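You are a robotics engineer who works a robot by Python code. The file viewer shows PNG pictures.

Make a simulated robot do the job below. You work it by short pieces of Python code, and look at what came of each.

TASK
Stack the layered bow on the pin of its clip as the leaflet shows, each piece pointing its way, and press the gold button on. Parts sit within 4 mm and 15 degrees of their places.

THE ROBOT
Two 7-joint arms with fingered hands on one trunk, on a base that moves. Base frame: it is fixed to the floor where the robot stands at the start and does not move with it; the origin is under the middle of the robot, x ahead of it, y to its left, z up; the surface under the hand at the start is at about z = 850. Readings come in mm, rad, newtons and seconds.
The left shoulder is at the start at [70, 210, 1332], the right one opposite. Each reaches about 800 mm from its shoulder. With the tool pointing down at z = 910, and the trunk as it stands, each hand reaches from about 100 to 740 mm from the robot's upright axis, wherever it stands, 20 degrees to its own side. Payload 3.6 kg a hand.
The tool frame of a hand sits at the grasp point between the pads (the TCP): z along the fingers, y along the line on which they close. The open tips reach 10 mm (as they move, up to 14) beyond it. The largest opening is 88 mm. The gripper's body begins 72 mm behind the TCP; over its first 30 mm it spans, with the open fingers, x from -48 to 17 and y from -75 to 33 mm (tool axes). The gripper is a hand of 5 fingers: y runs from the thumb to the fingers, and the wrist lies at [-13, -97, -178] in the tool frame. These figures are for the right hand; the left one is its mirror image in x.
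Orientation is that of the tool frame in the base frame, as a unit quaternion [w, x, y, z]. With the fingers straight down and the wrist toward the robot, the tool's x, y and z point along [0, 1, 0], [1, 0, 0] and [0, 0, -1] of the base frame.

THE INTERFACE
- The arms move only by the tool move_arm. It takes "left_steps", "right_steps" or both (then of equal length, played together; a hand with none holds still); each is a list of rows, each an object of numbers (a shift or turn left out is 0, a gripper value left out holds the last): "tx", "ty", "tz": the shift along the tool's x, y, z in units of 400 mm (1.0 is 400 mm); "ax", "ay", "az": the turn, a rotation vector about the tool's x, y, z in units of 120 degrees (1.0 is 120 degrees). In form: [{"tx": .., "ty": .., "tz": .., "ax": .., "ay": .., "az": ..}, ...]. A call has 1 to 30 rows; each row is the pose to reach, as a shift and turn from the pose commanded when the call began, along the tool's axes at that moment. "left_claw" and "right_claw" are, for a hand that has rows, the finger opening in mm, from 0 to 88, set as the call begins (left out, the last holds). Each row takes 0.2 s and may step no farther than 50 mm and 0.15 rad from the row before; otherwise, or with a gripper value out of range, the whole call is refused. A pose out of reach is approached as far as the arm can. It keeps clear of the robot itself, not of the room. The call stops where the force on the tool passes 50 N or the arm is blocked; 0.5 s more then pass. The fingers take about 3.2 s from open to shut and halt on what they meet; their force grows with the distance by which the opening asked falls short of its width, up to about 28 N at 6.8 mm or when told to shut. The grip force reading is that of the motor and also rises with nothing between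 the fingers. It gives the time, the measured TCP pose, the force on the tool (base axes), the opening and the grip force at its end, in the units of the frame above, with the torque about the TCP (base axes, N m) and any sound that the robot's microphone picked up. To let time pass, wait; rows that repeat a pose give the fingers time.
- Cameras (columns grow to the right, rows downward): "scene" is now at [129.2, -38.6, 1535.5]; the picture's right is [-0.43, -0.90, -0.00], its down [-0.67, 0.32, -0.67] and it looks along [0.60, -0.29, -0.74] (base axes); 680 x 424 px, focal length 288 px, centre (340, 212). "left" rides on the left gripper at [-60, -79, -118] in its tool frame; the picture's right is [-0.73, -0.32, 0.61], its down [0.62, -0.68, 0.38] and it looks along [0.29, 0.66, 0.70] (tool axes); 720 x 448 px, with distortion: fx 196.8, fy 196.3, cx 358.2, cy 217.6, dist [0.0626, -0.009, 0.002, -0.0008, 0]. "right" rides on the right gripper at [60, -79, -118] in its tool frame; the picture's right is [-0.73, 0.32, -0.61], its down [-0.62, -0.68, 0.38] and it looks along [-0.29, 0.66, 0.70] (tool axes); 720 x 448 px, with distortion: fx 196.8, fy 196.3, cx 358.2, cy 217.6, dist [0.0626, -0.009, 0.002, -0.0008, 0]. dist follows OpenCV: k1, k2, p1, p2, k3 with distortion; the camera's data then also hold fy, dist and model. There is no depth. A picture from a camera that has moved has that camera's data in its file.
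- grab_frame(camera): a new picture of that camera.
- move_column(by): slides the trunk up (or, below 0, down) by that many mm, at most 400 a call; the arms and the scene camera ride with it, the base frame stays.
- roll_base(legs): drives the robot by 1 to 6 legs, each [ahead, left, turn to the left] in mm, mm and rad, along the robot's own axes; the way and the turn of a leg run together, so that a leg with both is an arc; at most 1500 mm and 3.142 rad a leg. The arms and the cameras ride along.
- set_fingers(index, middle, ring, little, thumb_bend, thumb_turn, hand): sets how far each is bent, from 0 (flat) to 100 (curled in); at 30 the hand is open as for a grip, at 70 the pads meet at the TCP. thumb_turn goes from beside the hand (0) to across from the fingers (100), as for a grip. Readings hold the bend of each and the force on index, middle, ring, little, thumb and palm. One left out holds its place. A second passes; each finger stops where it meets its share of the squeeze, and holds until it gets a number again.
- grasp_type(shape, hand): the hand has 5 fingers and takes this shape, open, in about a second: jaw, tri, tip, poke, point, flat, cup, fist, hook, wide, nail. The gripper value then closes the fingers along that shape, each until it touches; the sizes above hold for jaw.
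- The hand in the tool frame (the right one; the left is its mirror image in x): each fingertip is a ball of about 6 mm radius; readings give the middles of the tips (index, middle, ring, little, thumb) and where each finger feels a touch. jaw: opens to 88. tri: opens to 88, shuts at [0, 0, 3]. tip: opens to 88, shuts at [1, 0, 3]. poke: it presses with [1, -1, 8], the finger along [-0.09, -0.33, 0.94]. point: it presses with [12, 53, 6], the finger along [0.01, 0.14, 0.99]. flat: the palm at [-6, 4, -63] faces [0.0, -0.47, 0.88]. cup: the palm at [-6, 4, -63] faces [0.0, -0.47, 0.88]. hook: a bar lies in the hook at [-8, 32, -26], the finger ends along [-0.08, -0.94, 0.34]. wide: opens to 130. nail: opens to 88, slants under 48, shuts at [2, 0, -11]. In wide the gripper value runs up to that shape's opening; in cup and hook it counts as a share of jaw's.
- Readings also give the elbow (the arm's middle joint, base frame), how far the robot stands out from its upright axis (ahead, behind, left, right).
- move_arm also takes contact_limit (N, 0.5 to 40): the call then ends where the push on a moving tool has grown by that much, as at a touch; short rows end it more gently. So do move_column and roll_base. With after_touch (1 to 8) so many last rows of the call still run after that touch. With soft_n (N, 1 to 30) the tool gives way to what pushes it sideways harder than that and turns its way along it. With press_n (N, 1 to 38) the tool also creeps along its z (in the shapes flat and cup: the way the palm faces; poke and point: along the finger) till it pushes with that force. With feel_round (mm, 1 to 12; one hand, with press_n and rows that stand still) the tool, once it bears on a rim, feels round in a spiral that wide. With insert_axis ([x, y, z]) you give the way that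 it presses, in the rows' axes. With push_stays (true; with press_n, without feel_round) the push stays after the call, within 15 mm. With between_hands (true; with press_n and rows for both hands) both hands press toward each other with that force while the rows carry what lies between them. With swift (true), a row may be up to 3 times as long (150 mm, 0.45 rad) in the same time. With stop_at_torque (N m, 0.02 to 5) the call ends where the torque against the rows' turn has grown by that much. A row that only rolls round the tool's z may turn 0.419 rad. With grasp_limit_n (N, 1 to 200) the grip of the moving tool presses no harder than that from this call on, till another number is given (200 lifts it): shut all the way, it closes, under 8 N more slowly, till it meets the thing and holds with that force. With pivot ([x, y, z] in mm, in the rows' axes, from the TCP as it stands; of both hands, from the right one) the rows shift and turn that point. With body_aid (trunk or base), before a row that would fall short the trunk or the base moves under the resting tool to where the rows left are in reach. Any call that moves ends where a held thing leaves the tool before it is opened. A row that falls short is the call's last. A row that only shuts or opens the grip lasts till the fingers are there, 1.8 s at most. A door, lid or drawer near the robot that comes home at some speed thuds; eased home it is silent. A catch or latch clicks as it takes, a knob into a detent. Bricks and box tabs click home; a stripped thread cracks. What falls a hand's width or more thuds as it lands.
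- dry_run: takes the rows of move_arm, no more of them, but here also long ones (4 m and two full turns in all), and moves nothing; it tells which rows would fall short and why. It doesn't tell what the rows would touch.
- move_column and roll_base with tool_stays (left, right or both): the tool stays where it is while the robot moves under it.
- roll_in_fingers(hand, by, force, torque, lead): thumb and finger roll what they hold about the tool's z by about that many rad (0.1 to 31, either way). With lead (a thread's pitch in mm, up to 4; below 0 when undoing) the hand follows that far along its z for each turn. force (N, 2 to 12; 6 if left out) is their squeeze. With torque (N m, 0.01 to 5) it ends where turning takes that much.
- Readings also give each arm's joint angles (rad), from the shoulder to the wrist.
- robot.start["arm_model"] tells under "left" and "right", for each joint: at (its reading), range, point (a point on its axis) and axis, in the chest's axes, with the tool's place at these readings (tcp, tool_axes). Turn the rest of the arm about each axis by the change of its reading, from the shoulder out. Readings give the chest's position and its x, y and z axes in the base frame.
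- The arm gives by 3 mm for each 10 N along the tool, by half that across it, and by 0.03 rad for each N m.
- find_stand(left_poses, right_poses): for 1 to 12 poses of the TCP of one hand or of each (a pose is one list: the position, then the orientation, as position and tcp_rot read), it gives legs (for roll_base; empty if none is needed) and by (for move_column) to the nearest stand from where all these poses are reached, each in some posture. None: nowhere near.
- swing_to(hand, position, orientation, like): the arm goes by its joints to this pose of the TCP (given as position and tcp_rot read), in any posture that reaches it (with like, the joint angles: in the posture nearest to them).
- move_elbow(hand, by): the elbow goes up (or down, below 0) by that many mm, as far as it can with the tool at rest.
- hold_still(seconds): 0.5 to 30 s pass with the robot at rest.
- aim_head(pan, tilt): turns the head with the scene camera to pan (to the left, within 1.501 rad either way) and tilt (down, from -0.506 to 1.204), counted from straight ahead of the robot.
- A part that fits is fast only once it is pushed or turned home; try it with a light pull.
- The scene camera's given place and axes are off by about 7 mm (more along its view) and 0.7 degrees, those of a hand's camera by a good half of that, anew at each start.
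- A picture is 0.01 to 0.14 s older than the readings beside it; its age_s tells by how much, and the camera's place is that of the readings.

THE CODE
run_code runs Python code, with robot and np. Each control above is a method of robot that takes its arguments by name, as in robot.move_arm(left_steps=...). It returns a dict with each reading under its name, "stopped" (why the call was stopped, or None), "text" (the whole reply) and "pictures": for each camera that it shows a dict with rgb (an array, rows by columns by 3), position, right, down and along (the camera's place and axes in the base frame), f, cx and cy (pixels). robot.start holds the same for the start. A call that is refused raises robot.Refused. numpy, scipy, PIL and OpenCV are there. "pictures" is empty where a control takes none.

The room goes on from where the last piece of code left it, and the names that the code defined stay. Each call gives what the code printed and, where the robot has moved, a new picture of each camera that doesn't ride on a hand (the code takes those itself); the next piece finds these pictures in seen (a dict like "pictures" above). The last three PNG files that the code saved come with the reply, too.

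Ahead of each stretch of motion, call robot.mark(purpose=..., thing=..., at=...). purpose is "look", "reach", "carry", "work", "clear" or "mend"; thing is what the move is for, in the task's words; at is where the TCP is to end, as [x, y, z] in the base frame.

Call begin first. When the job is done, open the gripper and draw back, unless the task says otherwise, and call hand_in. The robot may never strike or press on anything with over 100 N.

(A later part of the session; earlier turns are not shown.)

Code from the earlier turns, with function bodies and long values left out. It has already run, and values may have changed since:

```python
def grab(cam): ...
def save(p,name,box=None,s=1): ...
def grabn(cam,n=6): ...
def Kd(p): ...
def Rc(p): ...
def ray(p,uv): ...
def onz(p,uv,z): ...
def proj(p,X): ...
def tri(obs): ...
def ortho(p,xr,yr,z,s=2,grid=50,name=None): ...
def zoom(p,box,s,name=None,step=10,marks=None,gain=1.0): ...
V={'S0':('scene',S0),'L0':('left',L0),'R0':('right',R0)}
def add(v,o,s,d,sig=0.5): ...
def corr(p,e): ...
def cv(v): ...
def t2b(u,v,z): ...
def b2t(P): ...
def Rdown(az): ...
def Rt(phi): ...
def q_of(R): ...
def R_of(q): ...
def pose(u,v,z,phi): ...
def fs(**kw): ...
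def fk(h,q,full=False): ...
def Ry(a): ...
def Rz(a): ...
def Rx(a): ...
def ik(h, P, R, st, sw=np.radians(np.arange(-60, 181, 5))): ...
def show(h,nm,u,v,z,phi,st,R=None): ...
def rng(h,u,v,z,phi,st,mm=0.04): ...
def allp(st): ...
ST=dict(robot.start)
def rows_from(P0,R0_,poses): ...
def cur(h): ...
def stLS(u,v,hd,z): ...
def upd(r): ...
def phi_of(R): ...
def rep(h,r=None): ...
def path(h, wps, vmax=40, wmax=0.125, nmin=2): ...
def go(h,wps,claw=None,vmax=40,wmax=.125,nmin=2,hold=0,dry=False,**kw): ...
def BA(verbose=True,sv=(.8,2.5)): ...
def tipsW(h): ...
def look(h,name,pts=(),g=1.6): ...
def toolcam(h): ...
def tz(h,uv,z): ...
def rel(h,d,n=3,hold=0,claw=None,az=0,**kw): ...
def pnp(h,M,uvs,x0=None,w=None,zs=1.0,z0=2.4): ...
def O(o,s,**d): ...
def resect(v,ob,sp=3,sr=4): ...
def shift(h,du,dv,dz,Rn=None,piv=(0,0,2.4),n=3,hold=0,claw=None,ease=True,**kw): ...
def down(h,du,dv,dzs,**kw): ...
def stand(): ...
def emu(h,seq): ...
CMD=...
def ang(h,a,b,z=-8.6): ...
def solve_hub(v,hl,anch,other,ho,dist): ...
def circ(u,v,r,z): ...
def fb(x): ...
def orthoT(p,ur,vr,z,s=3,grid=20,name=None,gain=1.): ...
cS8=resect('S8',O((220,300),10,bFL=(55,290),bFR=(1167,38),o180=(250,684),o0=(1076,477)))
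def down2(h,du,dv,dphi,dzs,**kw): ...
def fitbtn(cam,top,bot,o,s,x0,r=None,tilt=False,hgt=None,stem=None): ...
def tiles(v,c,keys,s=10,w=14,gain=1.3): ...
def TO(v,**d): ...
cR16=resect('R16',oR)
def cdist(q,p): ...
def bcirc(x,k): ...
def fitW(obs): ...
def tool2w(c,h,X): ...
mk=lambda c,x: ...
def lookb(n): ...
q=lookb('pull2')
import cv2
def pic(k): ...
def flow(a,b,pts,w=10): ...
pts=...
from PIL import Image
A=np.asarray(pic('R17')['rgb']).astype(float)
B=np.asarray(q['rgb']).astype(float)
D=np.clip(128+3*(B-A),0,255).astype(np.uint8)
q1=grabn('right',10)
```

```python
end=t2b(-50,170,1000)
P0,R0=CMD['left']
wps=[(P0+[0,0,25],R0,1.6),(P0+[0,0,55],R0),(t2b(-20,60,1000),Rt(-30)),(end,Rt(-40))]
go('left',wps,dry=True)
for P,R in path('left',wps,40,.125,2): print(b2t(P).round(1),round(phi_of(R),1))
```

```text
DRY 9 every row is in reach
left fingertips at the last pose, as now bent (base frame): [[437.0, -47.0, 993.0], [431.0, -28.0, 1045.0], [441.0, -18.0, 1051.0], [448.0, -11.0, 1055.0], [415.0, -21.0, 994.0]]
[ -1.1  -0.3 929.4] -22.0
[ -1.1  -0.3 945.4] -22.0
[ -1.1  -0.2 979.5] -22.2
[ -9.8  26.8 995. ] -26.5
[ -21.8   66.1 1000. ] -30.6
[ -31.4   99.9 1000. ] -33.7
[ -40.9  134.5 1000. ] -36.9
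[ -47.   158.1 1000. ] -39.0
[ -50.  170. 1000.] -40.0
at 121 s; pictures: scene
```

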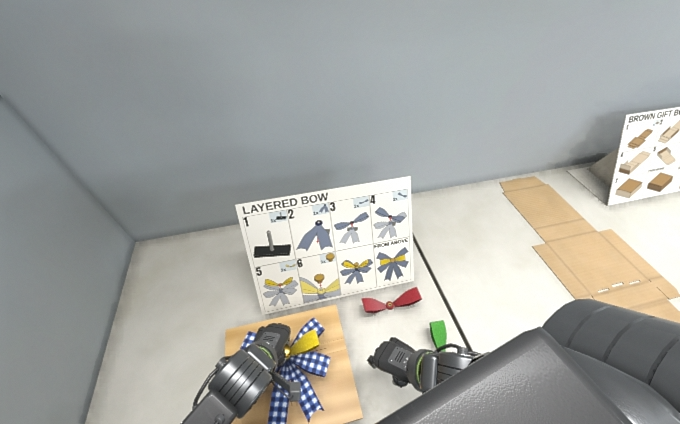

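```python
end=t2b(-15,155,995)
robot.mark(purpose='clear',thing='gold button',at=[float(x) for x in end])
r=shift('left',0,0,0,n=1,claw=42)
print(ST['left_touch'])
if ST['left_gripper_width']>36 and max(ST['left_finger forces'])<1:
    P0,R0=CMD['left']
    r=go('left',[(P0+[0,0,25],R0,2.0),(P0+[0,0,52],R0,1.2),(t2b(-6,55,995),Rt(-24)),(end,Rt(-28))])
```

```text
left stop: None | t 122.5 P [ 439.7 -210.7  918.4] tab [ -0.13  -1.58 918.4 ] phi -22.0 z-axis [   -4.    -2. -1000.] F [-0.1, 0.6, 0.1] w 42.2 gf 0.0 ff [0.0, 0.0, 0.0, 0.0, 0.0, 0.0]
   elbow [-281.  266. 1101.] q [0.147, 0.449, -1.037, 1.977, 0.031, -1.087, 0.557] chest [94.3, -213.5, 1382.7] 
   tips [[-0.2, 26.3, 2.7], [8.3, -2.3, -40.5], [20.8, -5.8, -46.7], [30.1, -7.1, -53.1], [0.5, -28.2, 1.5]]
   >> left_mean force: [0.42, 0.07, 0.45]
   >> right_mean force: [0.07, 0.1, -0.02]
   >> left joints allow a turn about the tool's z of: [4.189, -1.047]
[[0.7, 13.6, 4.2], None, None, None, [-1.4, -13.4, 2.8]]
left stop: stopped in row 9 (left hand): the arm was blocked (forearm on something outside); the commanded pose is now the measured one | t 124.7 P [453.8 -94.6 991.8] tab [-10.27 114.93 991.8 ] phi -26.7 z-axis [   -3.   -12. -1000.] F [0.4, 0.0, -0.1] w 42.2 gf 0.1 ff [0.0, 0.1, 0.0, 0.1, 0.1, 0.0]
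   elbow [-307.  372. 1174.] q [0.169, 0.867, -0.836, 2.258, 0.449, -1.019, 0.41] chest [94.4, -213.7, 1382.9] 
   tips [[-0.2, 26.3, 2.7], [8.3, -2.3, -40.5], [20.8, -5.8, -46.7], [31.4, -7.2, -52.6], [0.5, -28.2, 1.5]]
   >> left joints allow a turn about the tool's z of: [4.363, -0.524]
   >> the left forearm leant on something, up to 37 N
   >> stops so far: 1
   >> stopped in row 9 (left hand): the arm was blocked (forearm on something outside); the commanded pose is now the measured one
at 125 s; pictures: scene
```

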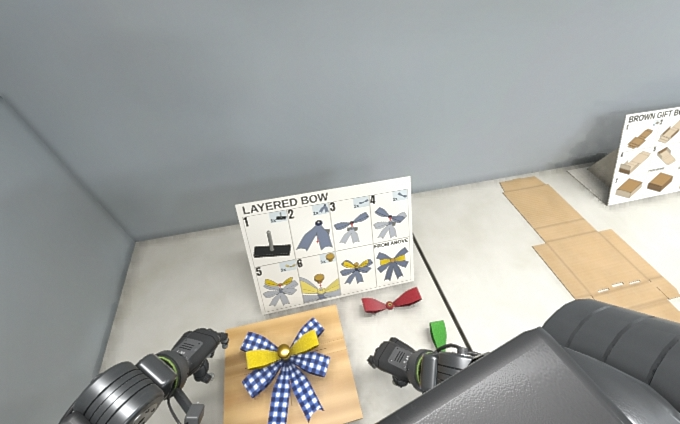

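```python
r=upd(robot.hold_still(seconds=0.5));rep('left',r)
cc=dict(cS8);cc['rgb']=grabn('scene')['rgb'];orthoT(cc,(-140,110),(-140,140),900,4,20,'b.png')
q2=grabn('right',10);flow(pic('R17'),q2,pts)
zoom(q2,(270,40,400,180),7,'a.png',10,gain=1.5,marks=mk(cR16,np.r_[.2,-.5,898,0,0,13.6,7.6]))
pl=grabn('left');Image.fromarray(cv2.resize(np.asarray(pl['rgb']).astype(np.uint8),None,fx=1.8,fy=1.8,interpolation=cv2.INTER_CUBIC)).save('c.png')
```

```text
left stop: None | t 125.2 P [453.7 -94.6 991.7] tab [-10.37 114.91 991.7 ] phi -26.7 z-axis [   -3.   -12. -1000.] F [-0.3, -1.0, 0.7] w 42.2 gf 0.1 ff [0.0, 0.0, 0.0, 0.0, 0.0, 0.0]
   elbow [-307.  372. 1174.] q [0.169, 0.867, -0.836, 2.258, 0.449, -1.019, 0.41] chest [94.3, -213.7, 1382.9] 
   tips [[-0.2, 26.3, 2.7], [8.3, -2.3, -40.5], [20.8, -5.8, -46.7], [31.4, -7.2, -52.6], [0.5, -28.2, 1.5]]
   >> left_mean force: [0.14, 0.06, -0.35]
   >> right_mean force: [-0.15, -0.33, -0.18]
   >> stops so far: 1
   tailR [285. 132.] [-0.31 -0.13] [14.6]
   tailL [287. 105.] [-0.22 -0.13] [23.2]
   blue near [331. 150.] [-0.03 -0.02] [5.4]
   blue left [298.  70.] [-0.36 -0.11] [34.5]
   blue far [372. 155.] [-0.1  -0.27] [5.8]
   yellow end [382. 138.] [ 0.16 -0.19] [6.2]
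   board line [316. 165.] [-0.05  0.05] [3.3]
   leaflet [420. 150.] [ 0.05 -0.03] [6.4]
   leaflet2 [440. 190.] [10.64  9.37] [3.9]
at 125 s; pictures: scene, b.png, a.png, c.png
```

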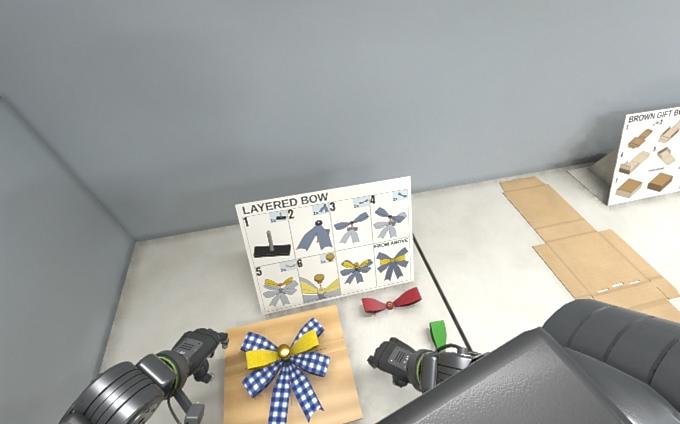

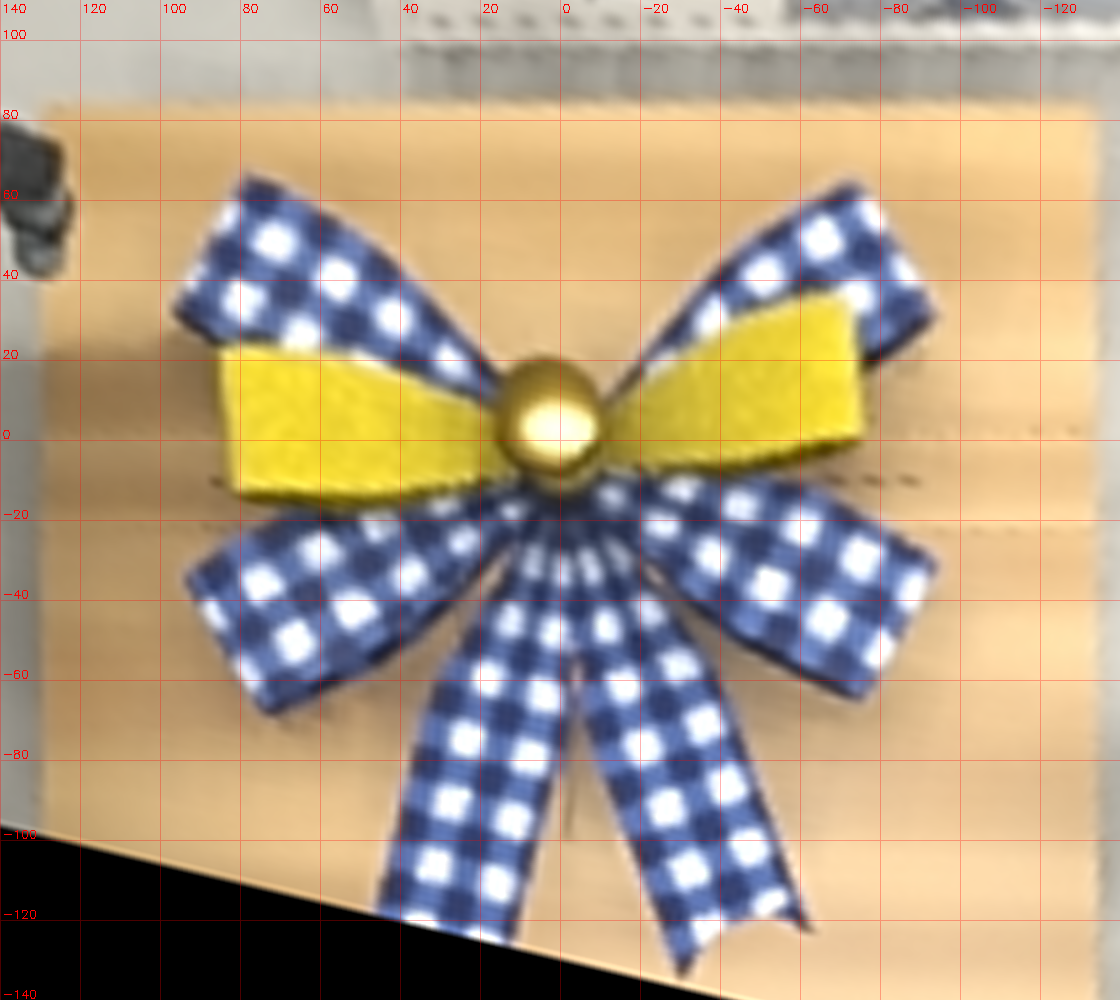

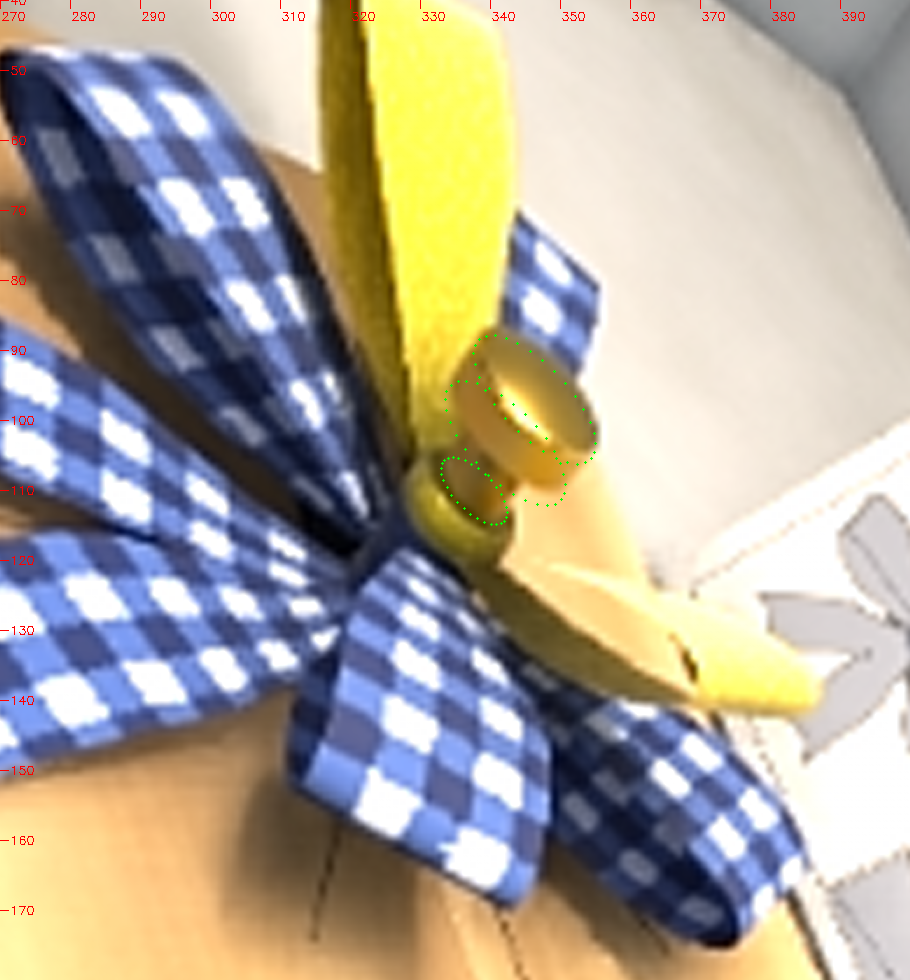

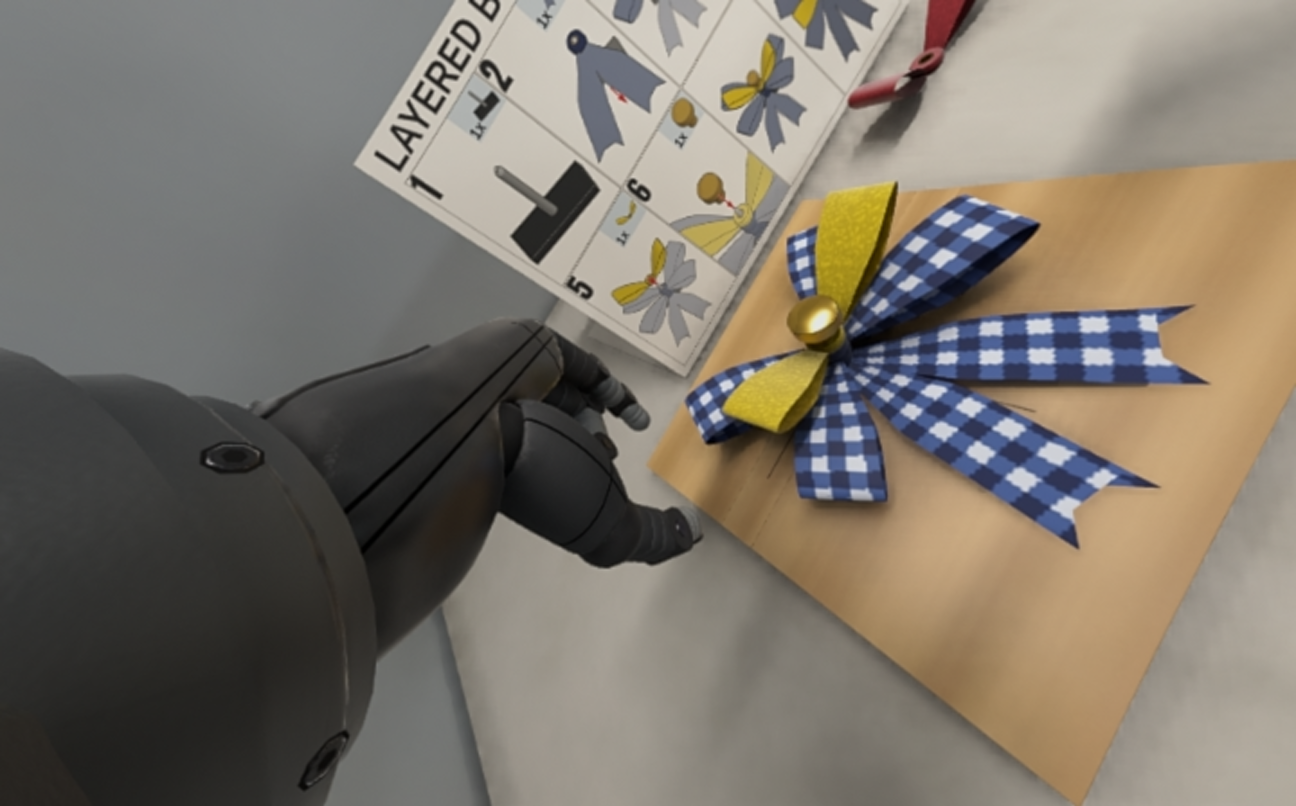

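Request:
hand_in()

```text
Handed in.
```

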